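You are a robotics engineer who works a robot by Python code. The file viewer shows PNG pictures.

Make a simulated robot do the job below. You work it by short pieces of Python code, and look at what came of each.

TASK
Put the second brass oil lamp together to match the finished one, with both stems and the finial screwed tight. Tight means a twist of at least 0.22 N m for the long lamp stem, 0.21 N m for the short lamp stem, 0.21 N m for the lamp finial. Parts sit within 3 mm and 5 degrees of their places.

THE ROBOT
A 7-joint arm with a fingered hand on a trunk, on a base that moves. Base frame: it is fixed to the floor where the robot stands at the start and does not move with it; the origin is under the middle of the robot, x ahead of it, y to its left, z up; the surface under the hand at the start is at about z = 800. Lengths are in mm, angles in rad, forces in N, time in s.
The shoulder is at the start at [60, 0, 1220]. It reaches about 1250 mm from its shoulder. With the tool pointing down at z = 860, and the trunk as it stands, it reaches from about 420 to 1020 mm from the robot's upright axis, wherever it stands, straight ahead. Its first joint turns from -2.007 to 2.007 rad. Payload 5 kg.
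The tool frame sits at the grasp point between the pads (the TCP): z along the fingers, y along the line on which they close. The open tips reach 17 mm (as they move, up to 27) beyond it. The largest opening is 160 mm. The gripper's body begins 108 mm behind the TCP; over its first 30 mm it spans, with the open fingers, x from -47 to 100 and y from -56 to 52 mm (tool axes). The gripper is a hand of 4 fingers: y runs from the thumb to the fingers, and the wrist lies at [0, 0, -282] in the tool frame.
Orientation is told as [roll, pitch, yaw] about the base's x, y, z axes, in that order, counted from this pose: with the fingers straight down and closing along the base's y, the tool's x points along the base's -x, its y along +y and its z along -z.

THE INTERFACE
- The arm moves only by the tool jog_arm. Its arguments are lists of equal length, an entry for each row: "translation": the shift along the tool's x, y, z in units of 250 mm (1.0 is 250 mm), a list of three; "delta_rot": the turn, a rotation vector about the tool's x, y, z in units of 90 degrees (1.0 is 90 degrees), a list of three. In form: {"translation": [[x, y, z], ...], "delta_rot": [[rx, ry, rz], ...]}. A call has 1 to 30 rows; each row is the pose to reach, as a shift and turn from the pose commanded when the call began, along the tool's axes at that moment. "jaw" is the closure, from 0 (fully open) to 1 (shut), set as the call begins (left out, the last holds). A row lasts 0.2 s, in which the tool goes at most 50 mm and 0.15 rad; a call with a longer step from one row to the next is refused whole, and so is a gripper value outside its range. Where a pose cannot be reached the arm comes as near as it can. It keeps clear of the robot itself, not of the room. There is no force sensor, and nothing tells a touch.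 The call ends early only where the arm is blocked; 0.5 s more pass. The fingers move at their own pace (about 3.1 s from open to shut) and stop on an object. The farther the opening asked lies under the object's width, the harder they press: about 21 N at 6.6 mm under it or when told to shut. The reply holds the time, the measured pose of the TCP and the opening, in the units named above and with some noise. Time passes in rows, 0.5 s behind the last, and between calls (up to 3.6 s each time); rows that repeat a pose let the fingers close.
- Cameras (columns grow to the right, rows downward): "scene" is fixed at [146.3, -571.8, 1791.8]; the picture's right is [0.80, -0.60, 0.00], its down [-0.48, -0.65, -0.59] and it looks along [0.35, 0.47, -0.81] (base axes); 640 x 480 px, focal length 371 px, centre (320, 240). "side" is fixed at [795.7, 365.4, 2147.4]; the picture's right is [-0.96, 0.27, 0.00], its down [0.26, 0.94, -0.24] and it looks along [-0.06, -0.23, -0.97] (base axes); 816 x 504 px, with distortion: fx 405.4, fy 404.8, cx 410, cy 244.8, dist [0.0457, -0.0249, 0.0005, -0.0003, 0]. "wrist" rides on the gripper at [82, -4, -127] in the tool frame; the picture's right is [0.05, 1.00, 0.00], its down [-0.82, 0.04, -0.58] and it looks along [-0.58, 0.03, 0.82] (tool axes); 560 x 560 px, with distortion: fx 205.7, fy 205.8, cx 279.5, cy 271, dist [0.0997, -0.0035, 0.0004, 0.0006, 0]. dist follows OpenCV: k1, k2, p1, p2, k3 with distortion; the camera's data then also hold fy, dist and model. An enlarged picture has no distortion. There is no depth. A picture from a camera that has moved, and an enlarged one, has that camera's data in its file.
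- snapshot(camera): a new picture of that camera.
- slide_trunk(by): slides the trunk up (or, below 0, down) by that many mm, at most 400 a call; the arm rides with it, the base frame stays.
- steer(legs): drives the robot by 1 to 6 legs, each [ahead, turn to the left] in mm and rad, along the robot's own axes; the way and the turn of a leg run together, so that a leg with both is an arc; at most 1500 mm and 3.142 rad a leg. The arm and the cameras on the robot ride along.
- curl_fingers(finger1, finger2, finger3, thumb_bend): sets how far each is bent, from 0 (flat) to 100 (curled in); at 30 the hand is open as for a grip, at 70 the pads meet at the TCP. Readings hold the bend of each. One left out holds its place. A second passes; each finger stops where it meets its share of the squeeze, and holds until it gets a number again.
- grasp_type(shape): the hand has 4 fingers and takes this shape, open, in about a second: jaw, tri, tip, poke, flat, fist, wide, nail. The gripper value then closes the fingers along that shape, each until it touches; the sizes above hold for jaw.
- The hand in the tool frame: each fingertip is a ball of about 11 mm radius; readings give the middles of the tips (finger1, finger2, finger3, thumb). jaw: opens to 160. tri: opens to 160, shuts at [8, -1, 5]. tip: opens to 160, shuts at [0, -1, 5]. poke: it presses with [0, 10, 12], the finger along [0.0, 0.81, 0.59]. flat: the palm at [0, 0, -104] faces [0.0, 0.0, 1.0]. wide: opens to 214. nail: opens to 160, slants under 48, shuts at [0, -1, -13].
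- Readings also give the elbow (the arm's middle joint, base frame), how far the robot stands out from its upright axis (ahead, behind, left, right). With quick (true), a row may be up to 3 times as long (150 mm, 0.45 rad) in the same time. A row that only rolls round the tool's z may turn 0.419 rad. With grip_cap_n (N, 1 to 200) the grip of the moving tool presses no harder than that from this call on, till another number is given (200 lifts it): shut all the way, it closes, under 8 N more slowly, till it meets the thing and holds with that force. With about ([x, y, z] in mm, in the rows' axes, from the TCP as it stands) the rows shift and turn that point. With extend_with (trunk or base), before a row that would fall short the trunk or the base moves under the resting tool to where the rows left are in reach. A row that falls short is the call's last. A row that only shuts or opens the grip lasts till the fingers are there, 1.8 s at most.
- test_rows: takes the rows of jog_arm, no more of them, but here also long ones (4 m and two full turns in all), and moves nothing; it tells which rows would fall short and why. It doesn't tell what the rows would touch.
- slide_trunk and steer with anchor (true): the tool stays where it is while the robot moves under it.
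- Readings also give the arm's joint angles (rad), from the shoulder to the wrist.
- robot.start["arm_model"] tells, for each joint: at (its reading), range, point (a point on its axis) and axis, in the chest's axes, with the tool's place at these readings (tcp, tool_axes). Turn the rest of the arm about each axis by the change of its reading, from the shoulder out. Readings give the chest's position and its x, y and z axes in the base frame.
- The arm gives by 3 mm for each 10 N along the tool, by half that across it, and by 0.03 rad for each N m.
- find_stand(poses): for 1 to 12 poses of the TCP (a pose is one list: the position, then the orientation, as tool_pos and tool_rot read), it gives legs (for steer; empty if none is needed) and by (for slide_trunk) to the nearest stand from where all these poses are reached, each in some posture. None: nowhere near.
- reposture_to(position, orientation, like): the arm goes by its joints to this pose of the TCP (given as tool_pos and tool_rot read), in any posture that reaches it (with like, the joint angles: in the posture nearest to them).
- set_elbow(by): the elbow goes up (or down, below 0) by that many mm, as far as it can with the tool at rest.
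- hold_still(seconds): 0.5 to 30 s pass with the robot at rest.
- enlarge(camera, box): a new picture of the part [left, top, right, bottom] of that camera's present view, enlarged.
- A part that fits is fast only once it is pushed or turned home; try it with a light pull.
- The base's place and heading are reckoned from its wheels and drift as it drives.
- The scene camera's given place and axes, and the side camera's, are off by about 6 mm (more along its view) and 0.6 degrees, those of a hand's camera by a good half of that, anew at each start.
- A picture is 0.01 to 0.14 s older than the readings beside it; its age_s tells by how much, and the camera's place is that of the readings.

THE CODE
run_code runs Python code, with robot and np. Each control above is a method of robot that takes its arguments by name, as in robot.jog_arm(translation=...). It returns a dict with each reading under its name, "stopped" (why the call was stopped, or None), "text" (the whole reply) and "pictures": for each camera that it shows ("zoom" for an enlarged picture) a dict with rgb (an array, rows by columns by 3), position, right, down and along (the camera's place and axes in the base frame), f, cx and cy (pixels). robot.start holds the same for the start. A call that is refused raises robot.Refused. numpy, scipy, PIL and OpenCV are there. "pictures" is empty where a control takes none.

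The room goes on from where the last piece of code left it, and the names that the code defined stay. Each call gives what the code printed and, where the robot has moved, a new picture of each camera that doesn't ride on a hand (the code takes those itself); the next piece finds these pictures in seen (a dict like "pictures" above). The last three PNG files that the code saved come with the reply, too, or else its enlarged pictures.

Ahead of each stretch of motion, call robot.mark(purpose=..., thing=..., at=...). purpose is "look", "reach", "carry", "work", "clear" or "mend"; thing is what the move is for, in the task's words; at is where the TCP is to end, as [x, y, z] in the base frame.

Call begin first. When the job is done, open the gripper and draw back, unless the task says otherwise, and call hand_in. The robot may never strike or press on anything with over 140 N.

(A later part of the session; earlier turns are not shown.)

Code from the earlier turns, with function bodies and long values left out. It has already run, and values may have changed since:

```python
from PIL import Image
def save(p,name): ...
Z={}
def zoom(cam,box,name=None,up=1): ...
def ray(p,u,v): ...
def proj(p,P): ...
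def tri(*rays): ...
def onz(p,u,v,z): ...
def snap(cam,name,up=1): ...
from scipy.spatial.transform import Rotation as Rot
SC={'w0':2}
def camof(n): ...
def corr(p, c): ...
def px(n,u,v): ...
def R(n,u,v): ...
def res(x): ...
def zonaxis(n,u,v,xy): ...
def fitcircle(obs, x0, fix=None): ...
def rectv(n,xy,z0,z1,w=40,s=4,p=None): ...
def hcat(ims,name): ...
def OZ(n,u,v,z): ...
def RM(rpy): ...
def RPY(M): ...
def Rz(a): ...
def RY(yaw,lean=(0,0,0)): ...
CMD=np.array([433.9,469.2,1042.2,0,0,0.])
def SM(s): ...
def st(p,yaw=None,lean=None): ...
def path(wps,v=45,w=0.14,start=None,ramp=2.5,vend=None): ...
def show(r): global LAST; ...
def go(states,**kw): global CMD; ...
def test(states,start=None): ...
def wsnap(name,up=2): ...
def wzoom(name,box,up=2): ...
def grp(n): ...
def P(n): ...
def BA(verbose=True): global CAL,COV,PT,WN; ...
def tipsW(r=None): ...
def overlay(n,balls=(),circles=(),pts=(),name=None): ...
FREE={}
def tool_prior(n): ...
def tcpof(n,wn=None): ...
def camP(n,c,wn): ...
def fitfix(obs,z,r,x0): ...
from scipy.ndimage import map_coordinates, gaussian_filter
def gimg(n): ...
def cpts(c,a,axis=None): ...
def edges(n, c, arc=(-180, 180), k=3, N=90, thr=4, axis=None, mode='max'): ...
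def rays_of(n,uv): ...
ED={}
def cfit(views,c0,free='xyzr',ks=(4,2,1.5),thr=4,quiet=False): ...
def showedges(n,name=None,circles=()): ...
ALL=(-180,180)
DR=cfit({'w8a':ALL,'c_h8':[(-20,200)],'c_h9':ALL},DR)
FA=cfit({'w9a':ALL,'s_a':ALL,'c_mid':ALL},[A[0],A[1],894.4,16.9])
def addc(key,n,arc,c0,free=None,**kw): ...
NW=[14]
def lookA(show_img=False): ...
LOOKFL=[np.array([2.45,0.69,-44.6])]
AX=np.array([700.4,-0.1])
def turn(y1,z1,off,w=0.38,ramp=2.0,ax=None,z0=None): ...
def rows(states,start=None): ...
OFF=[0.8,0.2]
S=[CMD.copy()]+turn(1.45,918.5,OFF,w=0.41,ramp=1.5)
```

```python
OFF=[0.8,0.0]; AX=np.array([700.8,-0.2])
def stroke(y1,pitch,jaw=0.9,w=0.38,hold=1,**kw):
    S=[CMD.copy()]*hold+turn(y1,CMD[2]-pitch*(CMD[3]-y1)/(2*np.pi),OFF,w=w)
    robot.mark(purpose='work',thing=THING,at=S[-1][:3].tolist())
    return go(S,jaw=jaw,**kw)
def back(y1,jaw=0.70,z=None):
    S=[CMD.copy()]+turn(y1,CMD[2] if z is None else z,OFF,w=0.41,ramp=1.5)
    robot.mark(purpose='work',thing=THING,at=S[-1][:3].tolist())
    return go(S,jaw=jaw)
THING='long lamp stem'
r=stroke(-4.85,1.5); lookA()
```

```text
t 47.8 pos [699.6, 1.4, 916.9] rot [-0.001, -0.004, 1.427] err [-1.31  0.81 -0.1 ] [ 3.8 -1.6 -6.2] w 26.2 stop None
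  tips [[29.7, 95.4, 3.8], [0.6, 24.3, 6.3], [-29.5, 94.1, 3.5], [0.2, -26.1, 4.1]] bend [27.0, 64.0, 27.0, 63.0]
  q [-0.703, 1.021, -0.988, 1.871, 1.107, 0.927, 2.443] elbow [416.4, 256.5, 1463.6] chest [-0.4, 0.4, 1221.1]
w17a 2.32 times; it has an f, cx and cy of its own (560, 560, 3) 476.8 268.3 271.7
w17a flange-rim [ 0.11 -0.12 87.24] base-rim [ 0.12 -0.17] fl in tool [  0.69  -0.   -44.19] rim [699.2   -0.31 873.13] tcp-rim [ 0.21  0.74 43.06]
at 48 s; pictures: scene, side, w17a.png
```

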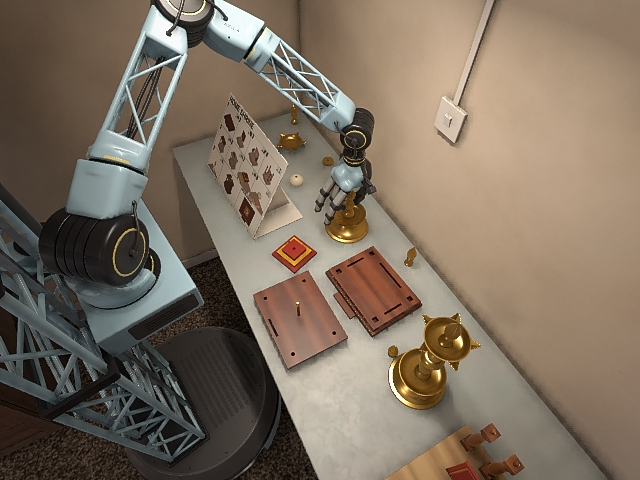

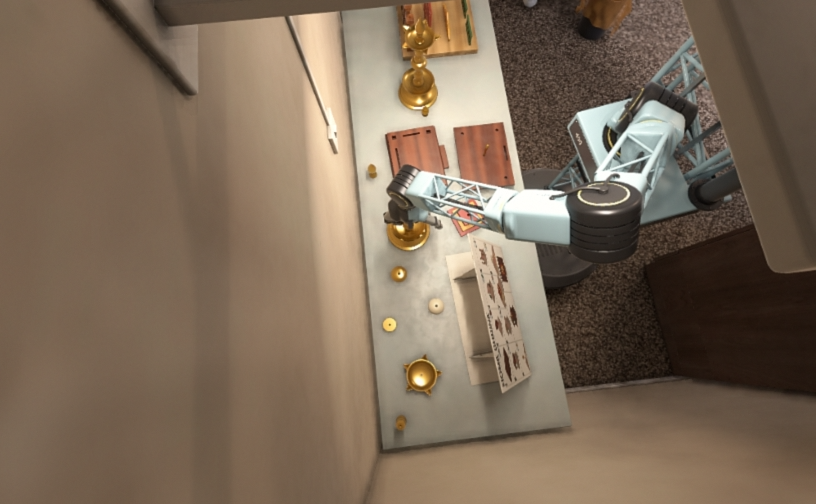

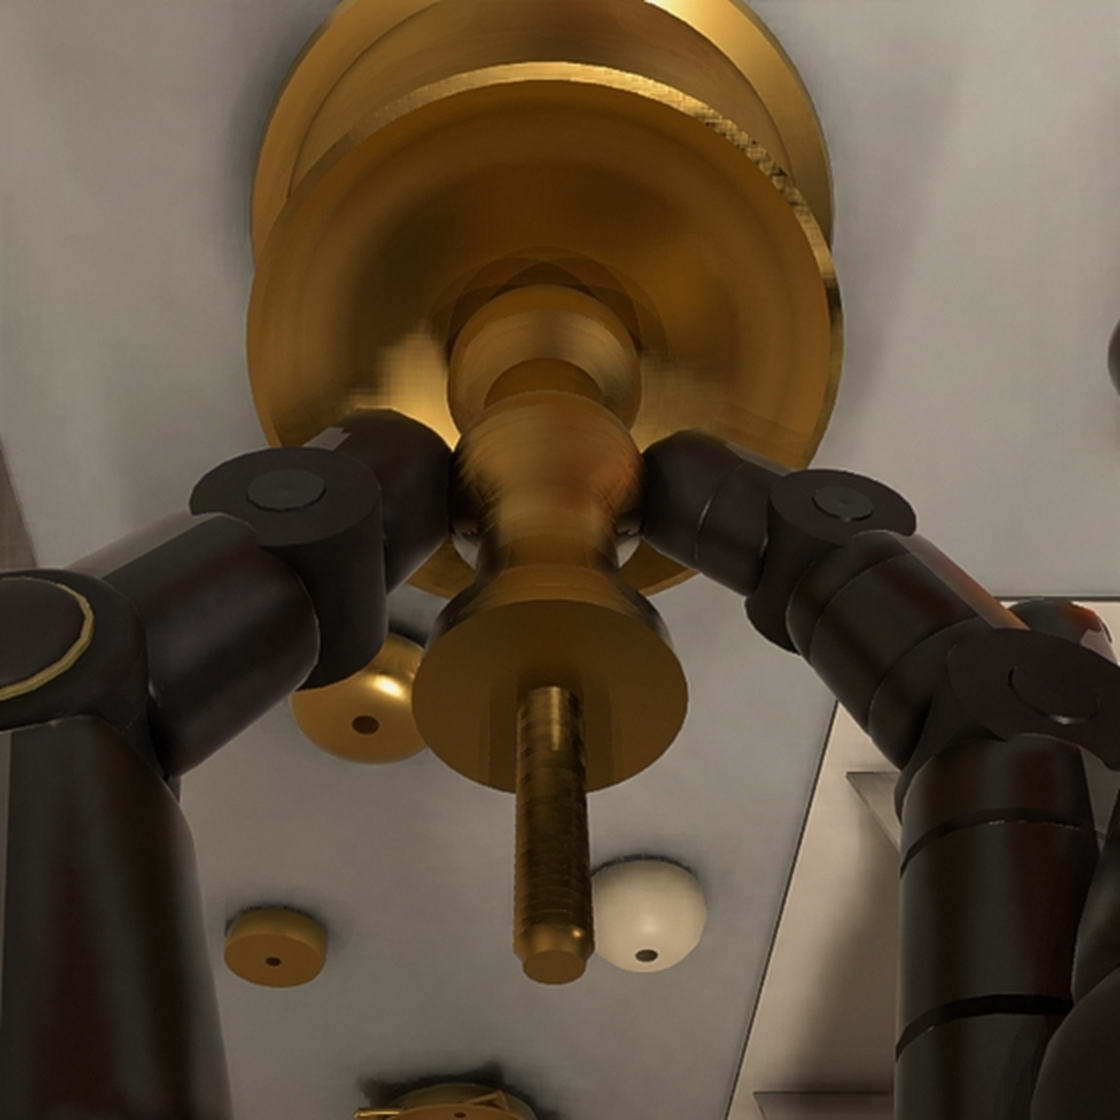

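```python
def lookA():
    global HA
    n='w%da'%NW[0]; NW[0]+=1; FREE[grp(n)]=0.05
    wzoom(n,[180,150,390,400],2)
    t,M=tcpof(n)
    rim=cfit({n:(-110,110)},DR,'xyz',ks=(8,4,2,1.5),quiet=True)
    fl=cfit({n:ALL},np.r_[t+M@LOOKFL[0],FA[3]],'xyz',ks=(8,4,2,1.5),thr=2,quiet=True); LOOKFL[0]=M.T@(fl[:3]-t)
    print(n,'flange-rim',fl[:3]-rim[:3],'fl in tool',M.T@(fl[:3]-t),'rim',rim[:3],'tcp-rim',t-rim[:3])
    HA=fl[2]-rim[2]; return n
h=87.24
back(1.45); stroke(-4.85,1.5); lookA()
if h-HA>1.3:
    h=HA; back(1.45); stroke(-4.85,1.5,w=0.33); lookA()
zoom('scene',[305,170,412,250],'c_h19',1.5)
```

```text
t 53.0 pos [699.8, 1.3, 916.9] rot [0.0, 0.002, 1.457] err [-1.1   0.71 -0.1 ] [-2.   0.2  7. ] w 48.2 stop None
  tips [[29.7, 124.3, -14.7], [0.1, 35.3, 6.7], [-29.8, 124.3, -14.3], [0.1, -37.1, 4.4]] bend [1.0, 58.0, 2.0, 58.0]
  q [0.314, 0.763, 0.412, 1.871, -0.503, 0.613, -2.613] elbow [421.0, -101.0, 1554.0] chest [-0.3, 0.7, 1220.7]
t 58.0 pos [700.6, -0.1, 914.4] rot [0.0, -0.002, 1.428] err [-0.31 -0.69 -1.09] [ 2.  -0.3 -5.2] w 28.6 stop None
  tips [[29.6, 95.4, 3.6], [-0.6, 23.5, 4.6], [-30.0, 95.1, 4.8], [0.1, -25.4, 3.6]] bend [26.0, 64.0, 27.0, 63.0]
  q [-0.705, 1.028, -0.991, 1.871, 1.115, 0.929, 2.436] elbow [416.5, 257.2, 1458.4] chest [-0.3, 0.6, 1221.1]
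w18a 2.32 times; it has an f, cx and cy of its own (560, 560, 3) 476.8 268.3 271.7
w18a flange-rim [ 0.11 -0.16 85.78] fl in tool [  0.35   0.21 -44.85] rim [699.73  -1.2  873.56] tcp-rim [ 0.42  0.26 40.93]
t 63.3 pos [700.4, 1.2, 914.2] rot [0.003, 0.001, 1.452] err [-0.5   0.61 -1.29] [-0.6  3.1  2. ] w 47.7 stop None
  tips [[29.6, 125.4, -15.7], [0.1, 34.2, 7.3], [-29.8, 123.7, -14.9], [-0.3, -36.1, 4.2]] bend [2.0, 58.0, 2.0, 58.0]
  q [0.302, 0.759, 0.396, 1.871, -0.482, 0.607, -2.627] elbow [417.8, -96.2, 1554.6] chest [-0.4, 0.1, 1220.6]
t 69.0 pos [699.2, 0.9, 913.3] rot [0.001, -0.002, 1.433] err [-1.71  0.31 -0.69] [ 2.1  0.7 -0.2] w 27.0 stop None
  tips [[29.9, 94.8, 4.9], [0.0, 22.6, 5.9], [-29.7, 93.7, 3.7], [-0.3, -26.0, 4.7]] bend [27.0, 64.0, 27.0, 63.0]
  q [-0.705, 1.028, -0.99, 1.871, 1.112, 0.927, 2.44] elbow [417.1, 255.6, 1457.0] chest [-0.3, 0.5, 1220.8]
w19a 2.32 times; it has an f, cx and cy of its own (560, 560, 3) 476.8 268.3 271.7
w19a flange-rim [ 0.09 -0.21 84.34] fl in tool [  0.79  -0.19 -44.19] rim [699.36  -0.38 873.4 ] tcp-rim [ 0.02  0.67 40.16]
c_h19 5.98 times; it has an f, cx and cy of its own (480, 640, 3) 2219.1 89.7 419.4
at 69 s; pictures: scene, side, w18a.png, w19a.png, c_h19.png
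```

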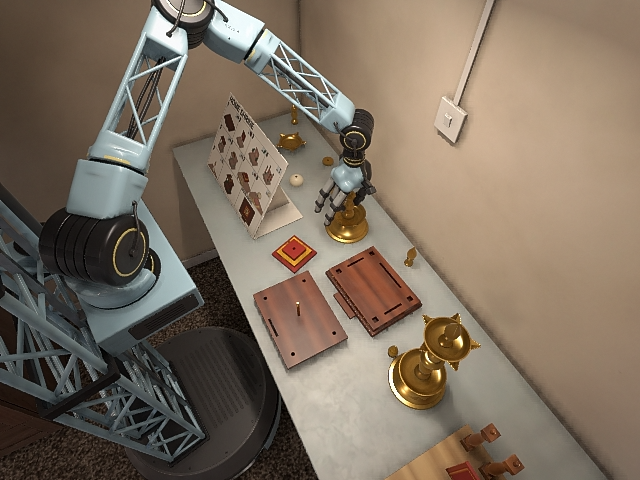

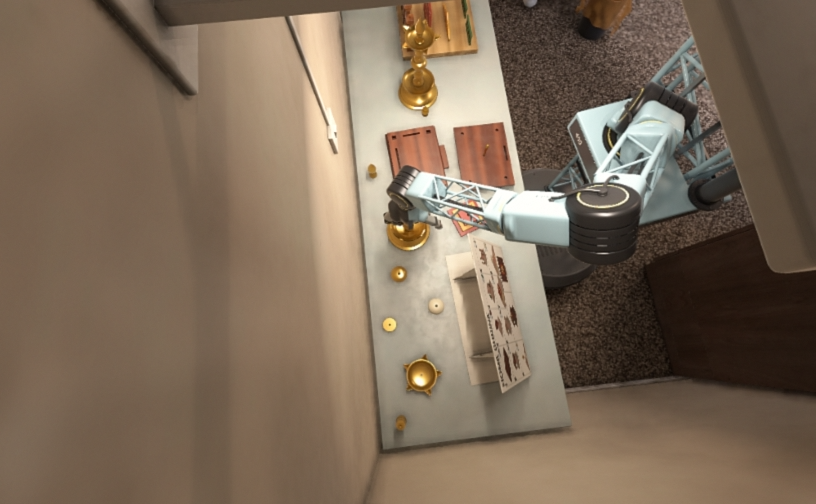

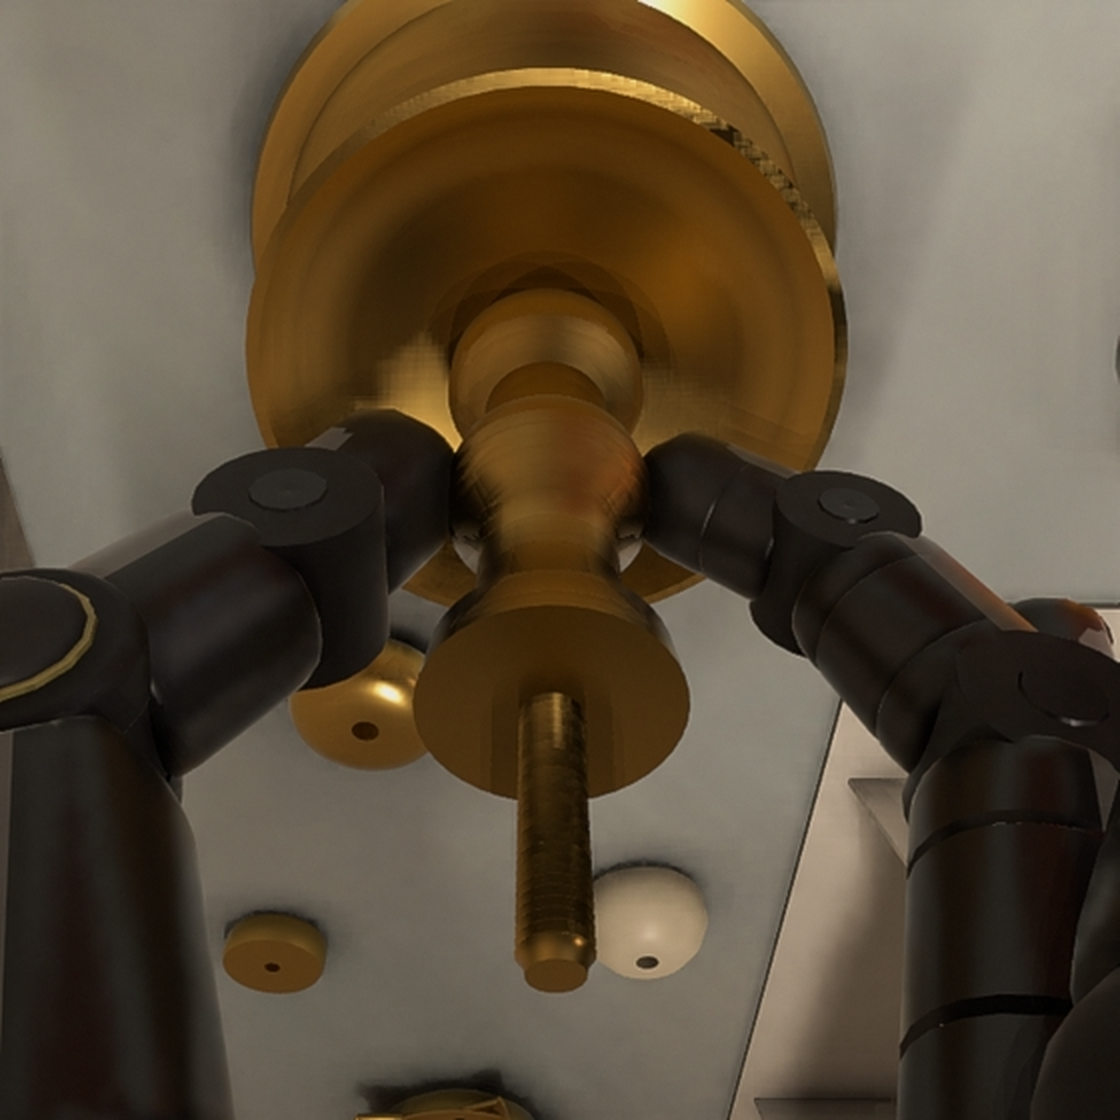

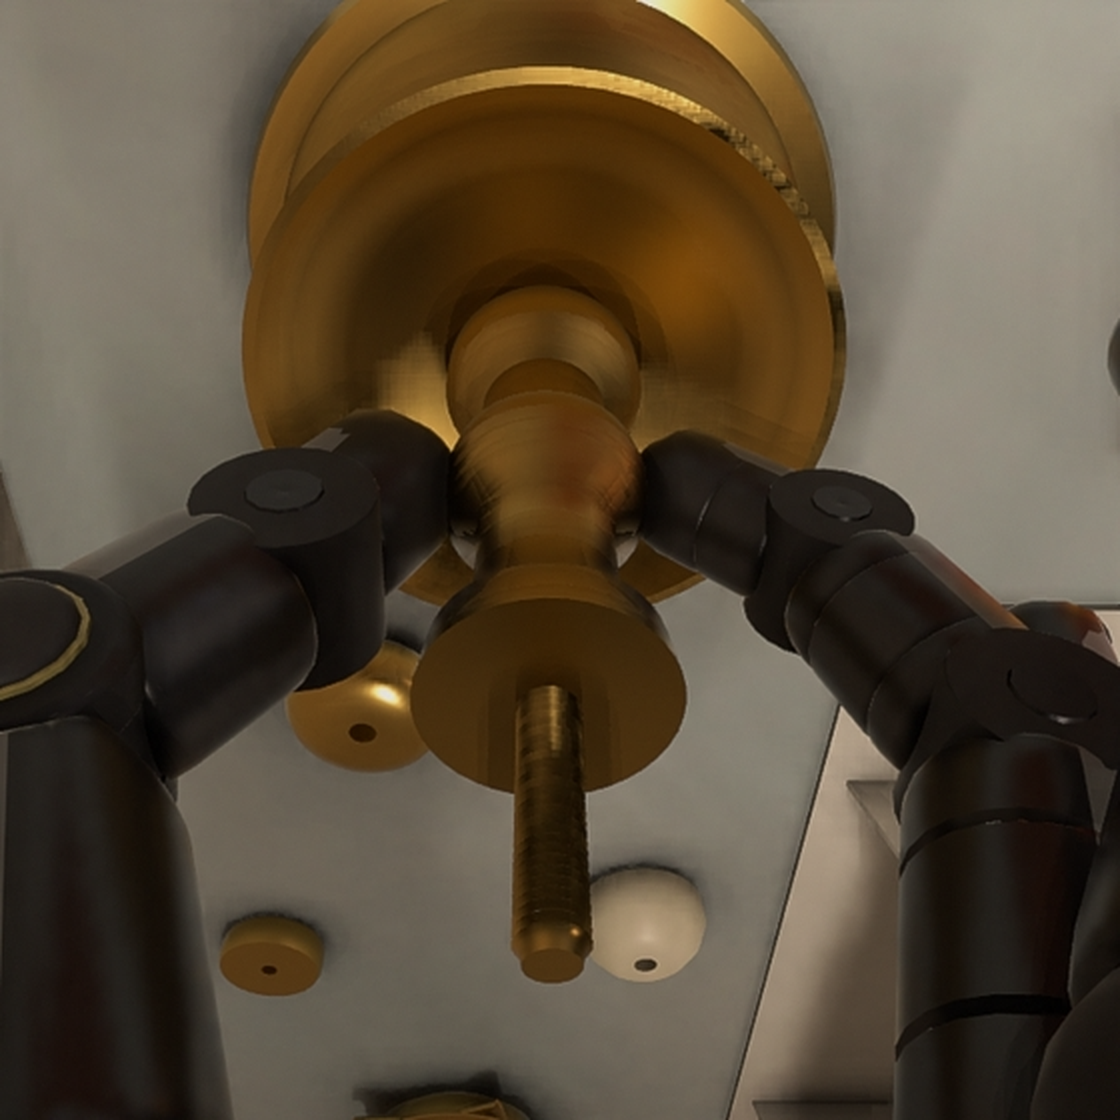

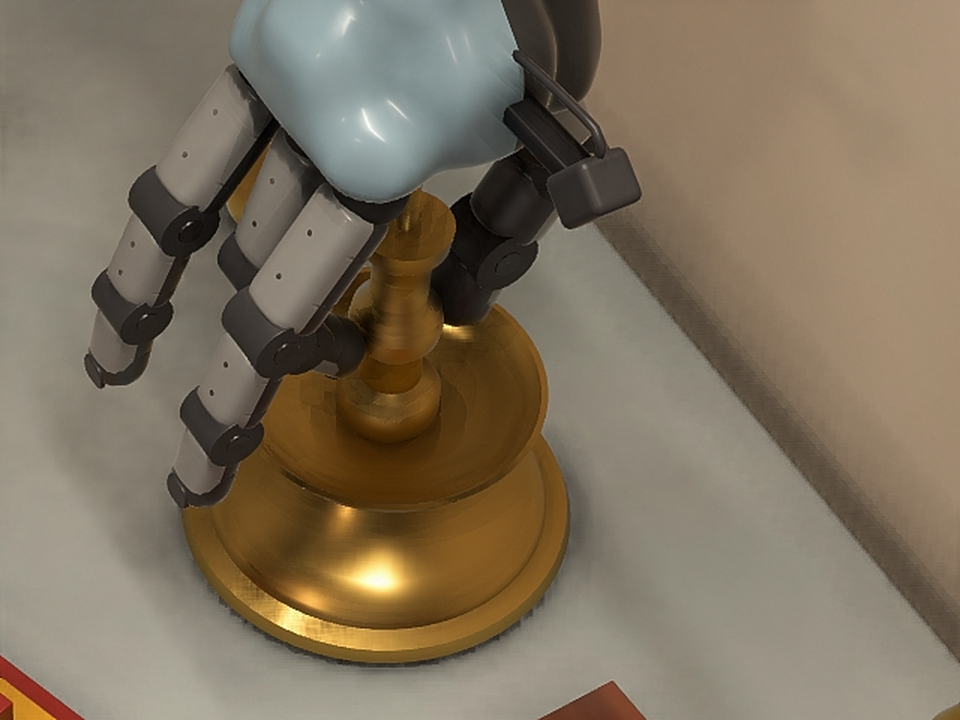

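```python
back(1.45); lookA()
def enh(n,name=None,sig=6,gain=5,up=None):
    im=np.asarray(Z[n]['rgb']).astype(float).mean(2); lo=gaussian_filter(im,sig); hi=gaussian_filter(im,0.7)
    o=np.clip(128+gain*128*(hi-lo)/(lo+15),0,255).astype(np.uint8); s=up or SC.get(n,1.5)
    I=Image.fromarray(o).resize((int(o.shape[1]*s),int(o.shape[0]*s)),Image.LANCZOS).convert('RGB'); I.save((name or n+'e')+'.png'); return I
zoom('scene',[300,180,407,260],'c_h20',1.5); enh('c_h20',up=2)
wzoom('w20b',[225,125,335,235],2); enh('w20b')
wzoom('w20c',[235,285,329,379],2)
```

```text
t 74.1 pos [698.8, 0.4, 913.2] rot [-0.002, 0.004, 1.452] err [-2.1  -0.19 -0.79] [-4.2 -1.5  2. ] w 49.4 stop None
  tips [[30.2, 123.8, -14.0], [0.4, 34.8, 6.6], [-29.7, 124.1, -14.6], [-0.1, -37.1, 3.9]] bend [2.0, 58.0, 2.0, 57.0]
  q [0.293, 0.759, 0.386, 1.873, -0.485, 0.604, -2.621] elbow [420.7, -93.2, 1556.3] chest [0.1, 0.3, 1219.6]
w20a 2.32 times; it has an f, cx and cy of its own (560, 560, 3) 476.8 268.3 271.7
w20a flange-rim [ 0.05 -0.27 84.31] fl in tool [  0.59  -0.52 -44.25] rim [699.37  -0.63 873.32] tcp-rim [-0.34  0.16 40.05]
c_h20 5.98 times; it has an f, cx and cy of its own (480, 640, 3) 2219.1 119.6 359.6
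w20b 5.14 times; it has an f, cx and cy of its own (560, 560, 3) 1057.2 277.5 730.4
w20c 5.99 times; it has an f, cx and cy of its own (560, 560, 3) 1232.6 265.2 -76.8
at 74 s; pictures: scene, side, w20b.png, w20be.png, w20c.png
```

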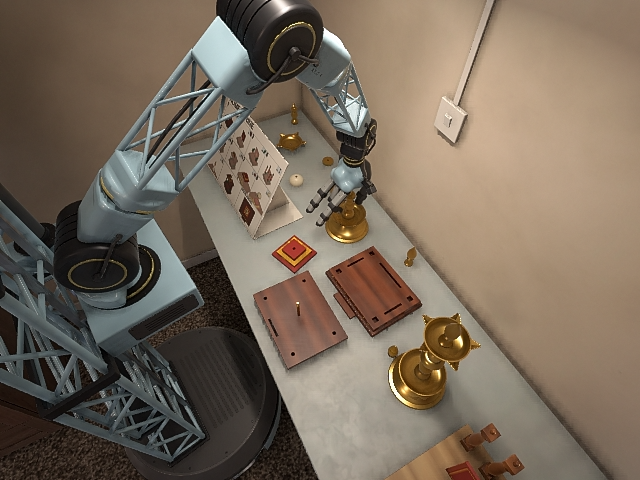

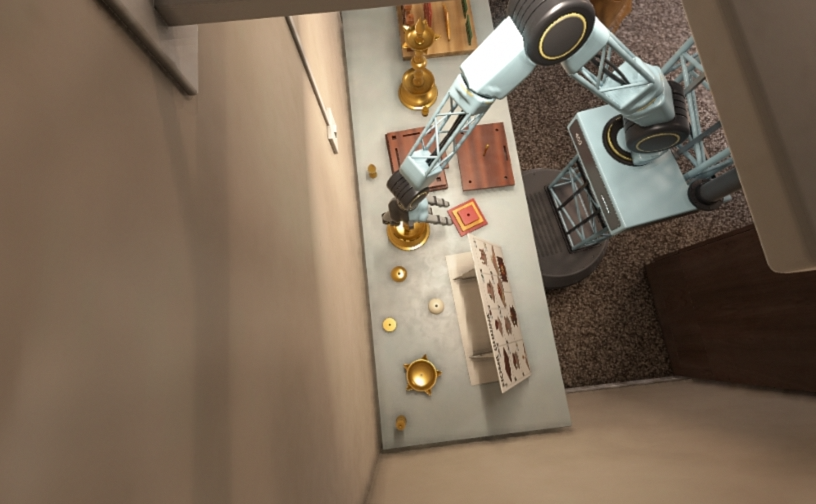

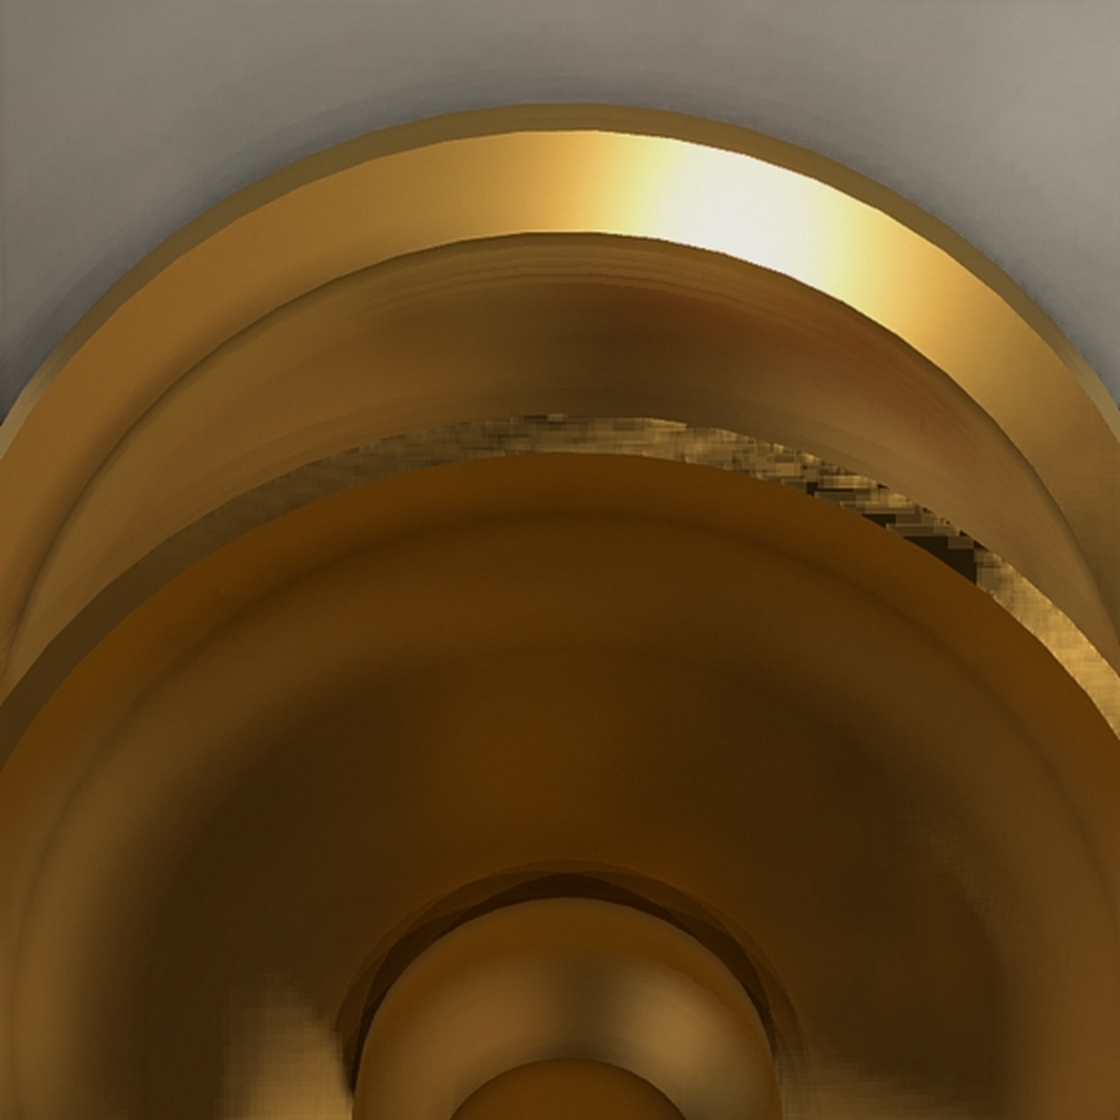

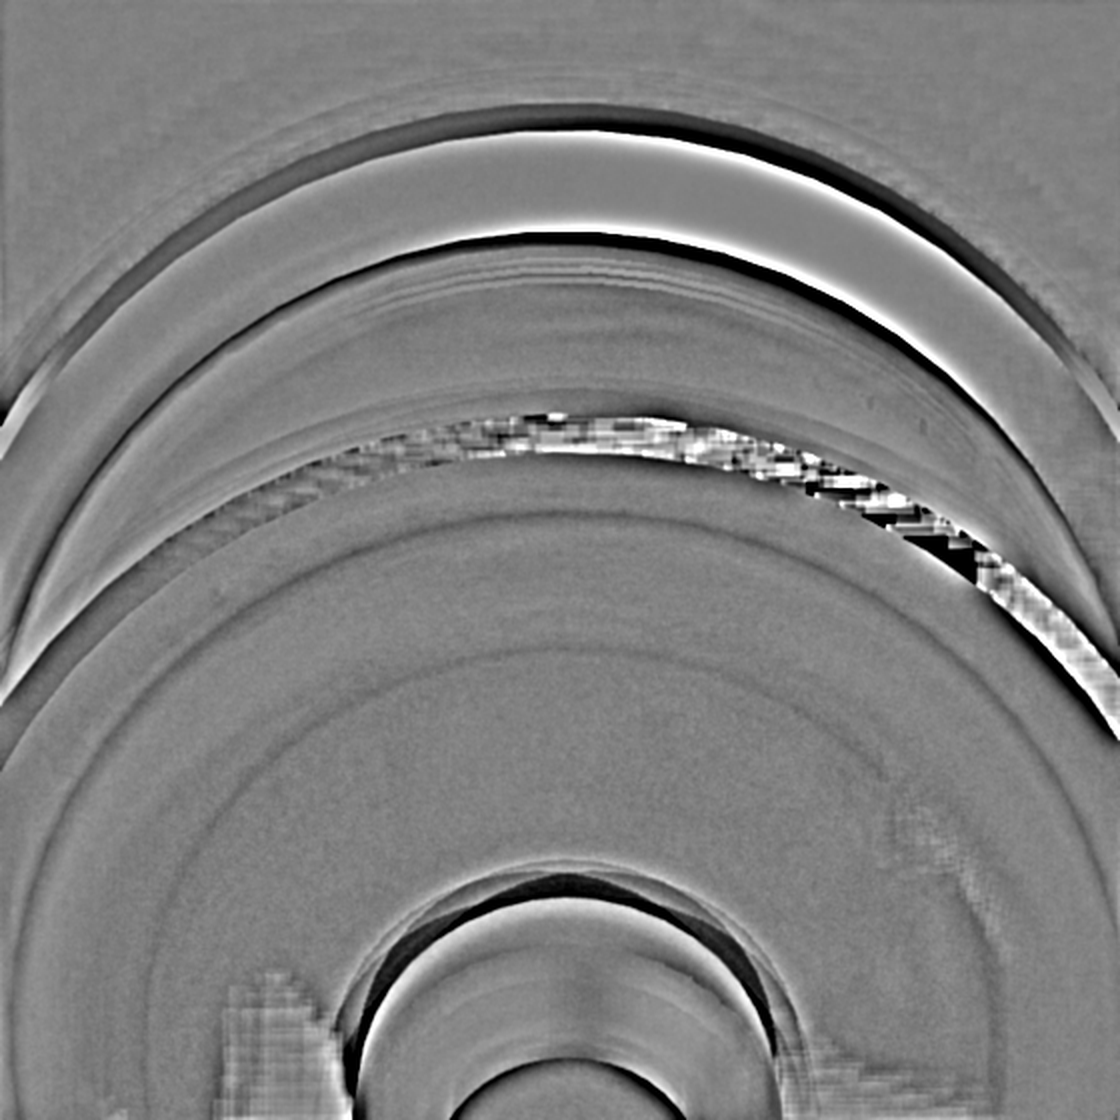

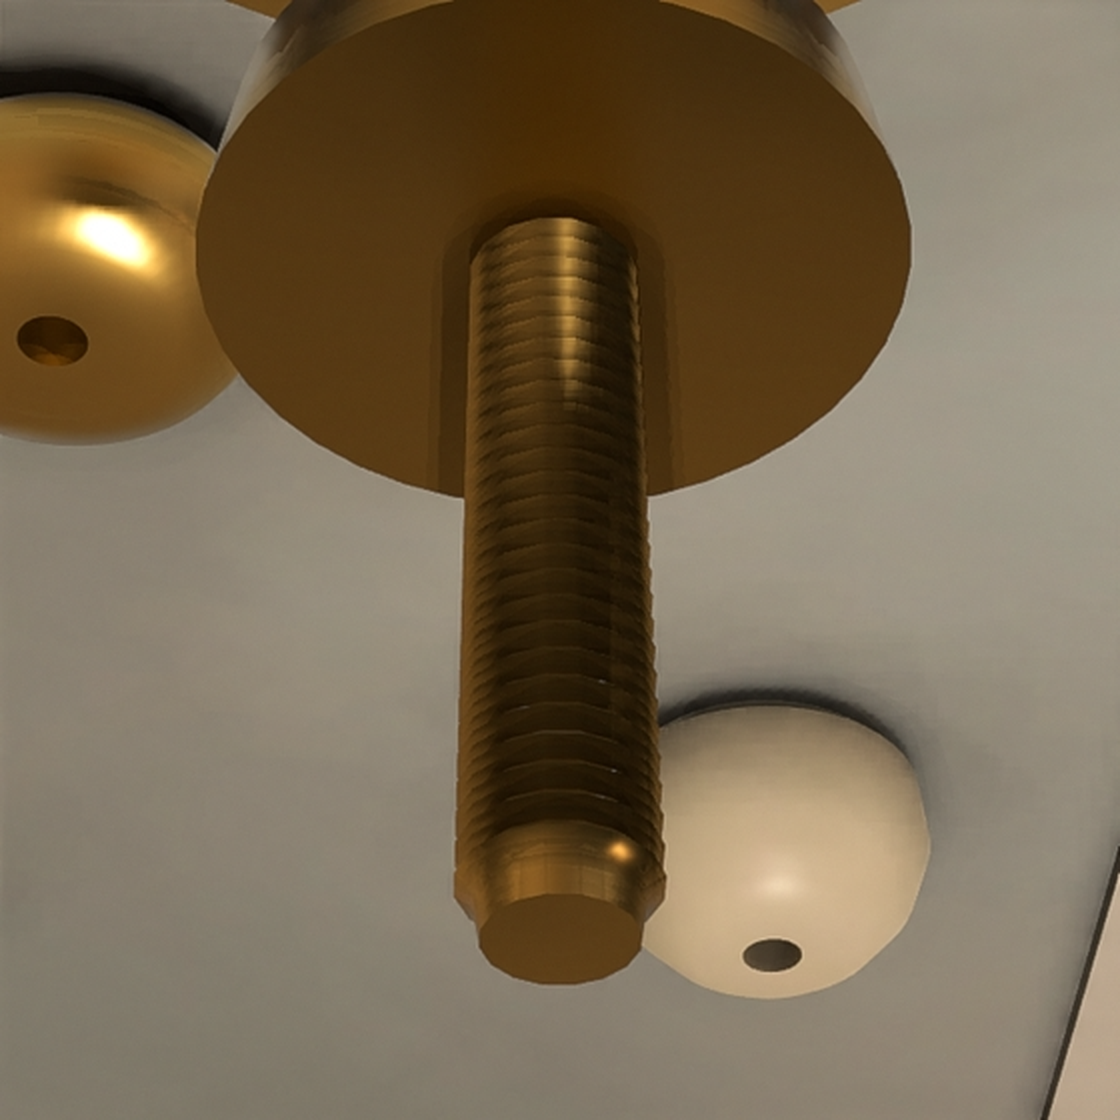

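```python
def polyphase(n,c,arc,Ns=None,k=3,thr=2,N=720,verbose=True):
    uv=edges(n,c,arc,k=k,N=N,thr=thr); ED[n]=uv; o,D=rays_of(n,uv); X=(o+D*((c[2]-o[2])/D[:,2])[:,None])[:,:2]-np.array(c[:2])
    th=np.arctan2(X[:,1],X[:,0]); rr=np.linalg.norm(X,axis=1)
    B=np.stack([np.ones_like(th)]+[f(m*th) for m in (1,2,3) for f in (np.cos,np.sin)],1); out=[]
    for Nn in (Ns or [12,16,20,24,28,32,36,40,48,56,64,72]):
        Bn=np.c_[B,np.cos(Nn*th),np.sin(Nn*th)]; w=np.ones(len(th))
        for it in range(8):
            x=np.linalg.lstsq(Bn*w[:,None],rr*w,rcond=1e-6)[0]; e=rr-Bn@x; sg=1.5*np.median(np.abs(e)); w=1/np.sqrt(1+(e/(2*sg))**2)
        out.append((Nn,round(float(np.hypot(x[-2],x[-1])),3),round(float(np.degrees(np.arctan2(x[-1],x[-2])/Nn)%(360/Nn)),2),round(float(sg),3)))
    if verbose: print(n,sorted(out,key=lambda q:-q[1])[:2],len(th))
    return sorted(out,key=lambda q:-q[1])[0]
FB=cfit({'w20b':(-55,55),'s_a':ALL,'c_foot':(-100,100),'c_h20':(-80,80)},[700.3,-0.3,806,73.3],ks=(3,2,1.5)); showedges('w20b','e1')
for n,arc in [('w20b',(-50,50)),('c_foot',(-90,90)),('c_h20',(-70,70)),('s_a',ALL)]:
    c=cfit({n:arc},FB,'xy',quiet=True); polyphase(n,c,arc,k=2)
for n,arc in [('w20b',(-50,50)),('w8a',ALL),('w20a',(-100,100))]:
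    c=cfit({n:arc},DR,'xy',quiet=True); polyphase(n,c,arc)
t,M=tcpof('w20c'); c=cfit({'w20c':[(-180,-30),(30,180)]},np.r_[t+M@LOOKFL[0],FA[3]],'xyz',thr=2); polyphase('w20c',c,[(-160,-30),(30,160)],k=4)
c=cfit({'w20a':ALL},c,'xyz',thr=2); polyphase('w20a',c,ALL,k=2)
```

```text
circle [700.37  -0.35 803.78  73.98] n 190 med 0.19
w20b [(64, 0.035, 5.06, 0.018), (16, 0.007, 5.91, 0.035)] 198
c_foot [(64, 0.034, 4.82, 0.076), (56, 0.025, 4.9, 0.083)] 360
c_h20 [(64, 0.044, 4.9, 0.074), (32, 0.024, 4.29, 0.073)] 280
s_a [(64, 0.035, 0.07, 0.098), (16, 0.018, 10.87, 0.118)] 689
w20b [(12, 0.065, 17.71, 0.077), (16, 0.037, 9.75, 0.079)] 188
w8a [(16, 0.008, 5.93, 0.042), (72, 0.007, 3.5, 0.041)] 720
w20a [(24, 0.027, 0.16, 0.076), (20, 0.015, 4.97, 0.08)] 398
  circle [699.44  -0.96 957.67  16.94] n 75 med 0.05
w20c [(40, 0.02, 5.82, 0.01), (36, 0.006, 1.71, 0.019)] 520
  circle [699.43  -0.9  957.63  16.94] n 88 med 0.08
w20a [(40, 0.021, 5.83, 0.031), (16, 0.014, 2.39, 0.037)] 711
at 74 s; pictures: e1.png
```

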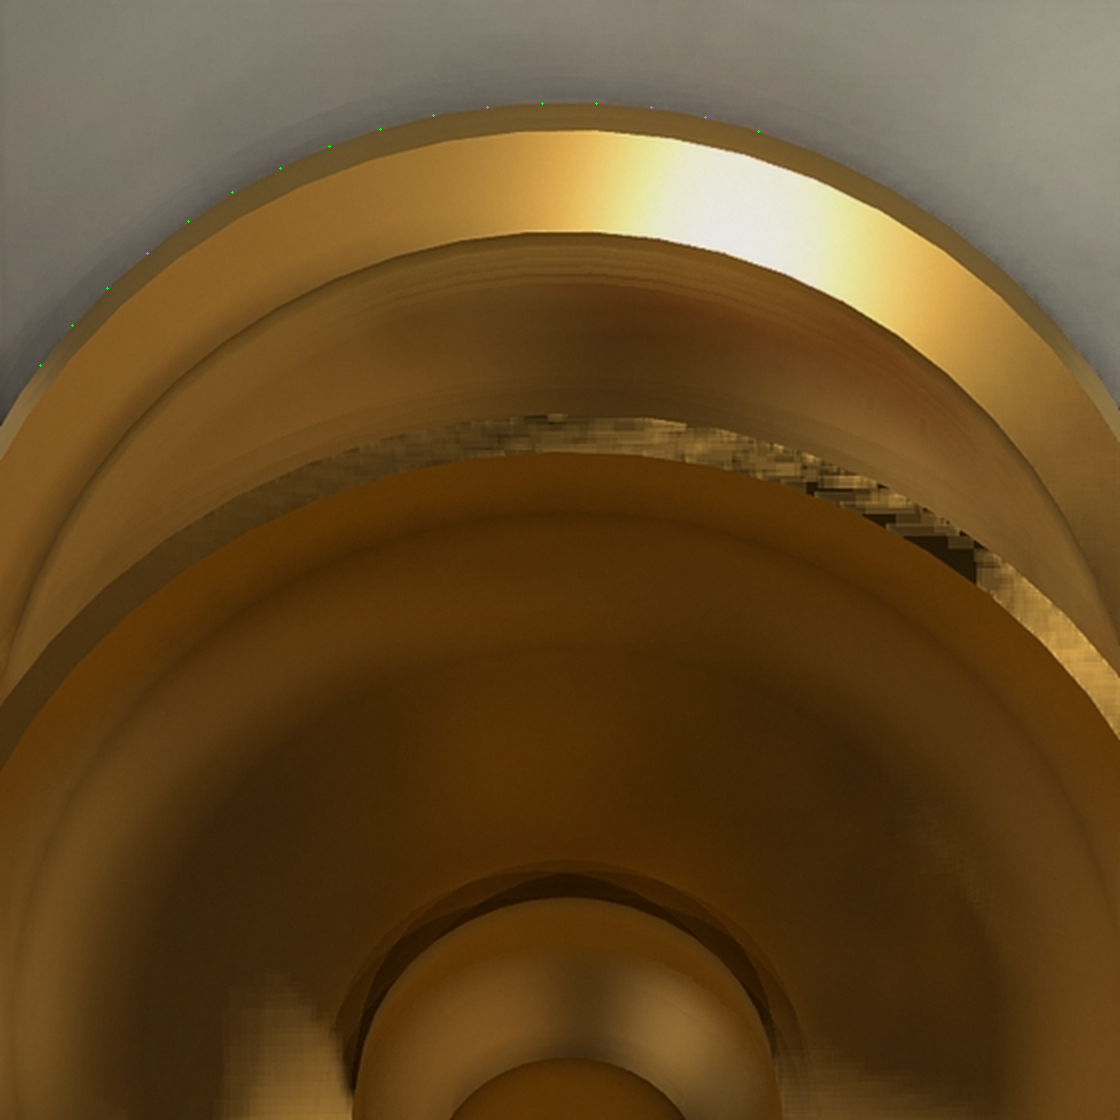

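```python
def phases():
    g='w%d'%(NW[0]-1)
    wzoom(g+'b',[225,120,335,230],2); wzoom(g+'c',[235,285,329,379],2)
    c=cfit({g+'b':(-50,50)},FB,'xy',ks=(8,4,2),quiet=True); f=polyphase(g+'b',c,(-50,50),Ns=[64],k=2,verbose=False)
    t,M=tcpof(g+'c'); c=cfit({g+'c':[(-180,-30),(30,180)]},np.r_[t+M@LOOKFL[0],FA[3]],'xyz',thr=2,quiet=True); s=polyphase(g+'c',c,[(-160,-30),(30,160)],Ns=[40],k=4,verbose=False)
    yw=np.degrees(RPY(M)[2])
    print('  foot',f,'stem',s,'stem rel. hand',round((s[2]-yw)%9,2),'yaw',round(yw,2))
phases()
h=HA
for y1 in [-0.65,-2.75,-4.85]:
    stroke(y1,1.5,w=0.26,hold=1 if y1==-0.65 else 0); lookA(); phases()
    print('drop',h-HA)
    if h-HA<0.40: break
    h=HA
```

```text
w20b 5.15 times; it has an f, cx and cy of its own (560, 560, 3) 1058.6 277.5 754.9
w20c 5.99 times; it has an f, cx and cy of its own (560, 560, 3) 1232.6 265.2 -76.8
  foot (64, 0.03, 3.65, 0.031) stem (40, 0.02, 5.8, 0.01) stem rel. hand 3.56 yaw 83.24
t 77.5 pos [702.4, -2.2, 911.4] rot [-0.002, -0.004, -0.646] err [ 0.96 -1.52 -2.09] [-4. -2.  4.] w 29.2 stop None
  tips [[30.7, 95.1, 3.6], [-0.3, 23.3, 5.6], [-30.2, 95.5, 3.8], [-0.4, -25.9, 2.8]] bend [27.0, 64.0, 27.0, 62.0]
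  q [-0.098, 0.73, -0.129, 1.866, 0.159, 0.553, -1.059] elbow [423.6, 29.8, 1561.1] chest [0.6, 0.8, 1219.9]
w21a 2.32 times; it has an f, cx and cy of its own (560, 560, 3) 476.8 268.3 271.7
w21a flange-rim [ 0.07 -0.03 84.08] fl in tool [  3.09   0.02 -45.34] rim [699.31  -0.14 873.26] tcp-rim [ 2.6  -2.07 38.75]
w21b 5.15 times; it has an f, cx and cy of its own (560, 560, 3) 1058.6 277.5 754.9
w21c 5.99 times; it has an f, cx and cy of its own (560, 560, 3) 1232.6 265.2 -76.8
  foot (64, 0.034, 4.84, 0.017) stem (40, 0.02, 0.47, 0.012) stem rel. hand 1.47 yaw -37.0
drop 0.22994407402916295
at 78 s; pictures: scene, side, w21a.png, w21b.png, w21c.png
```

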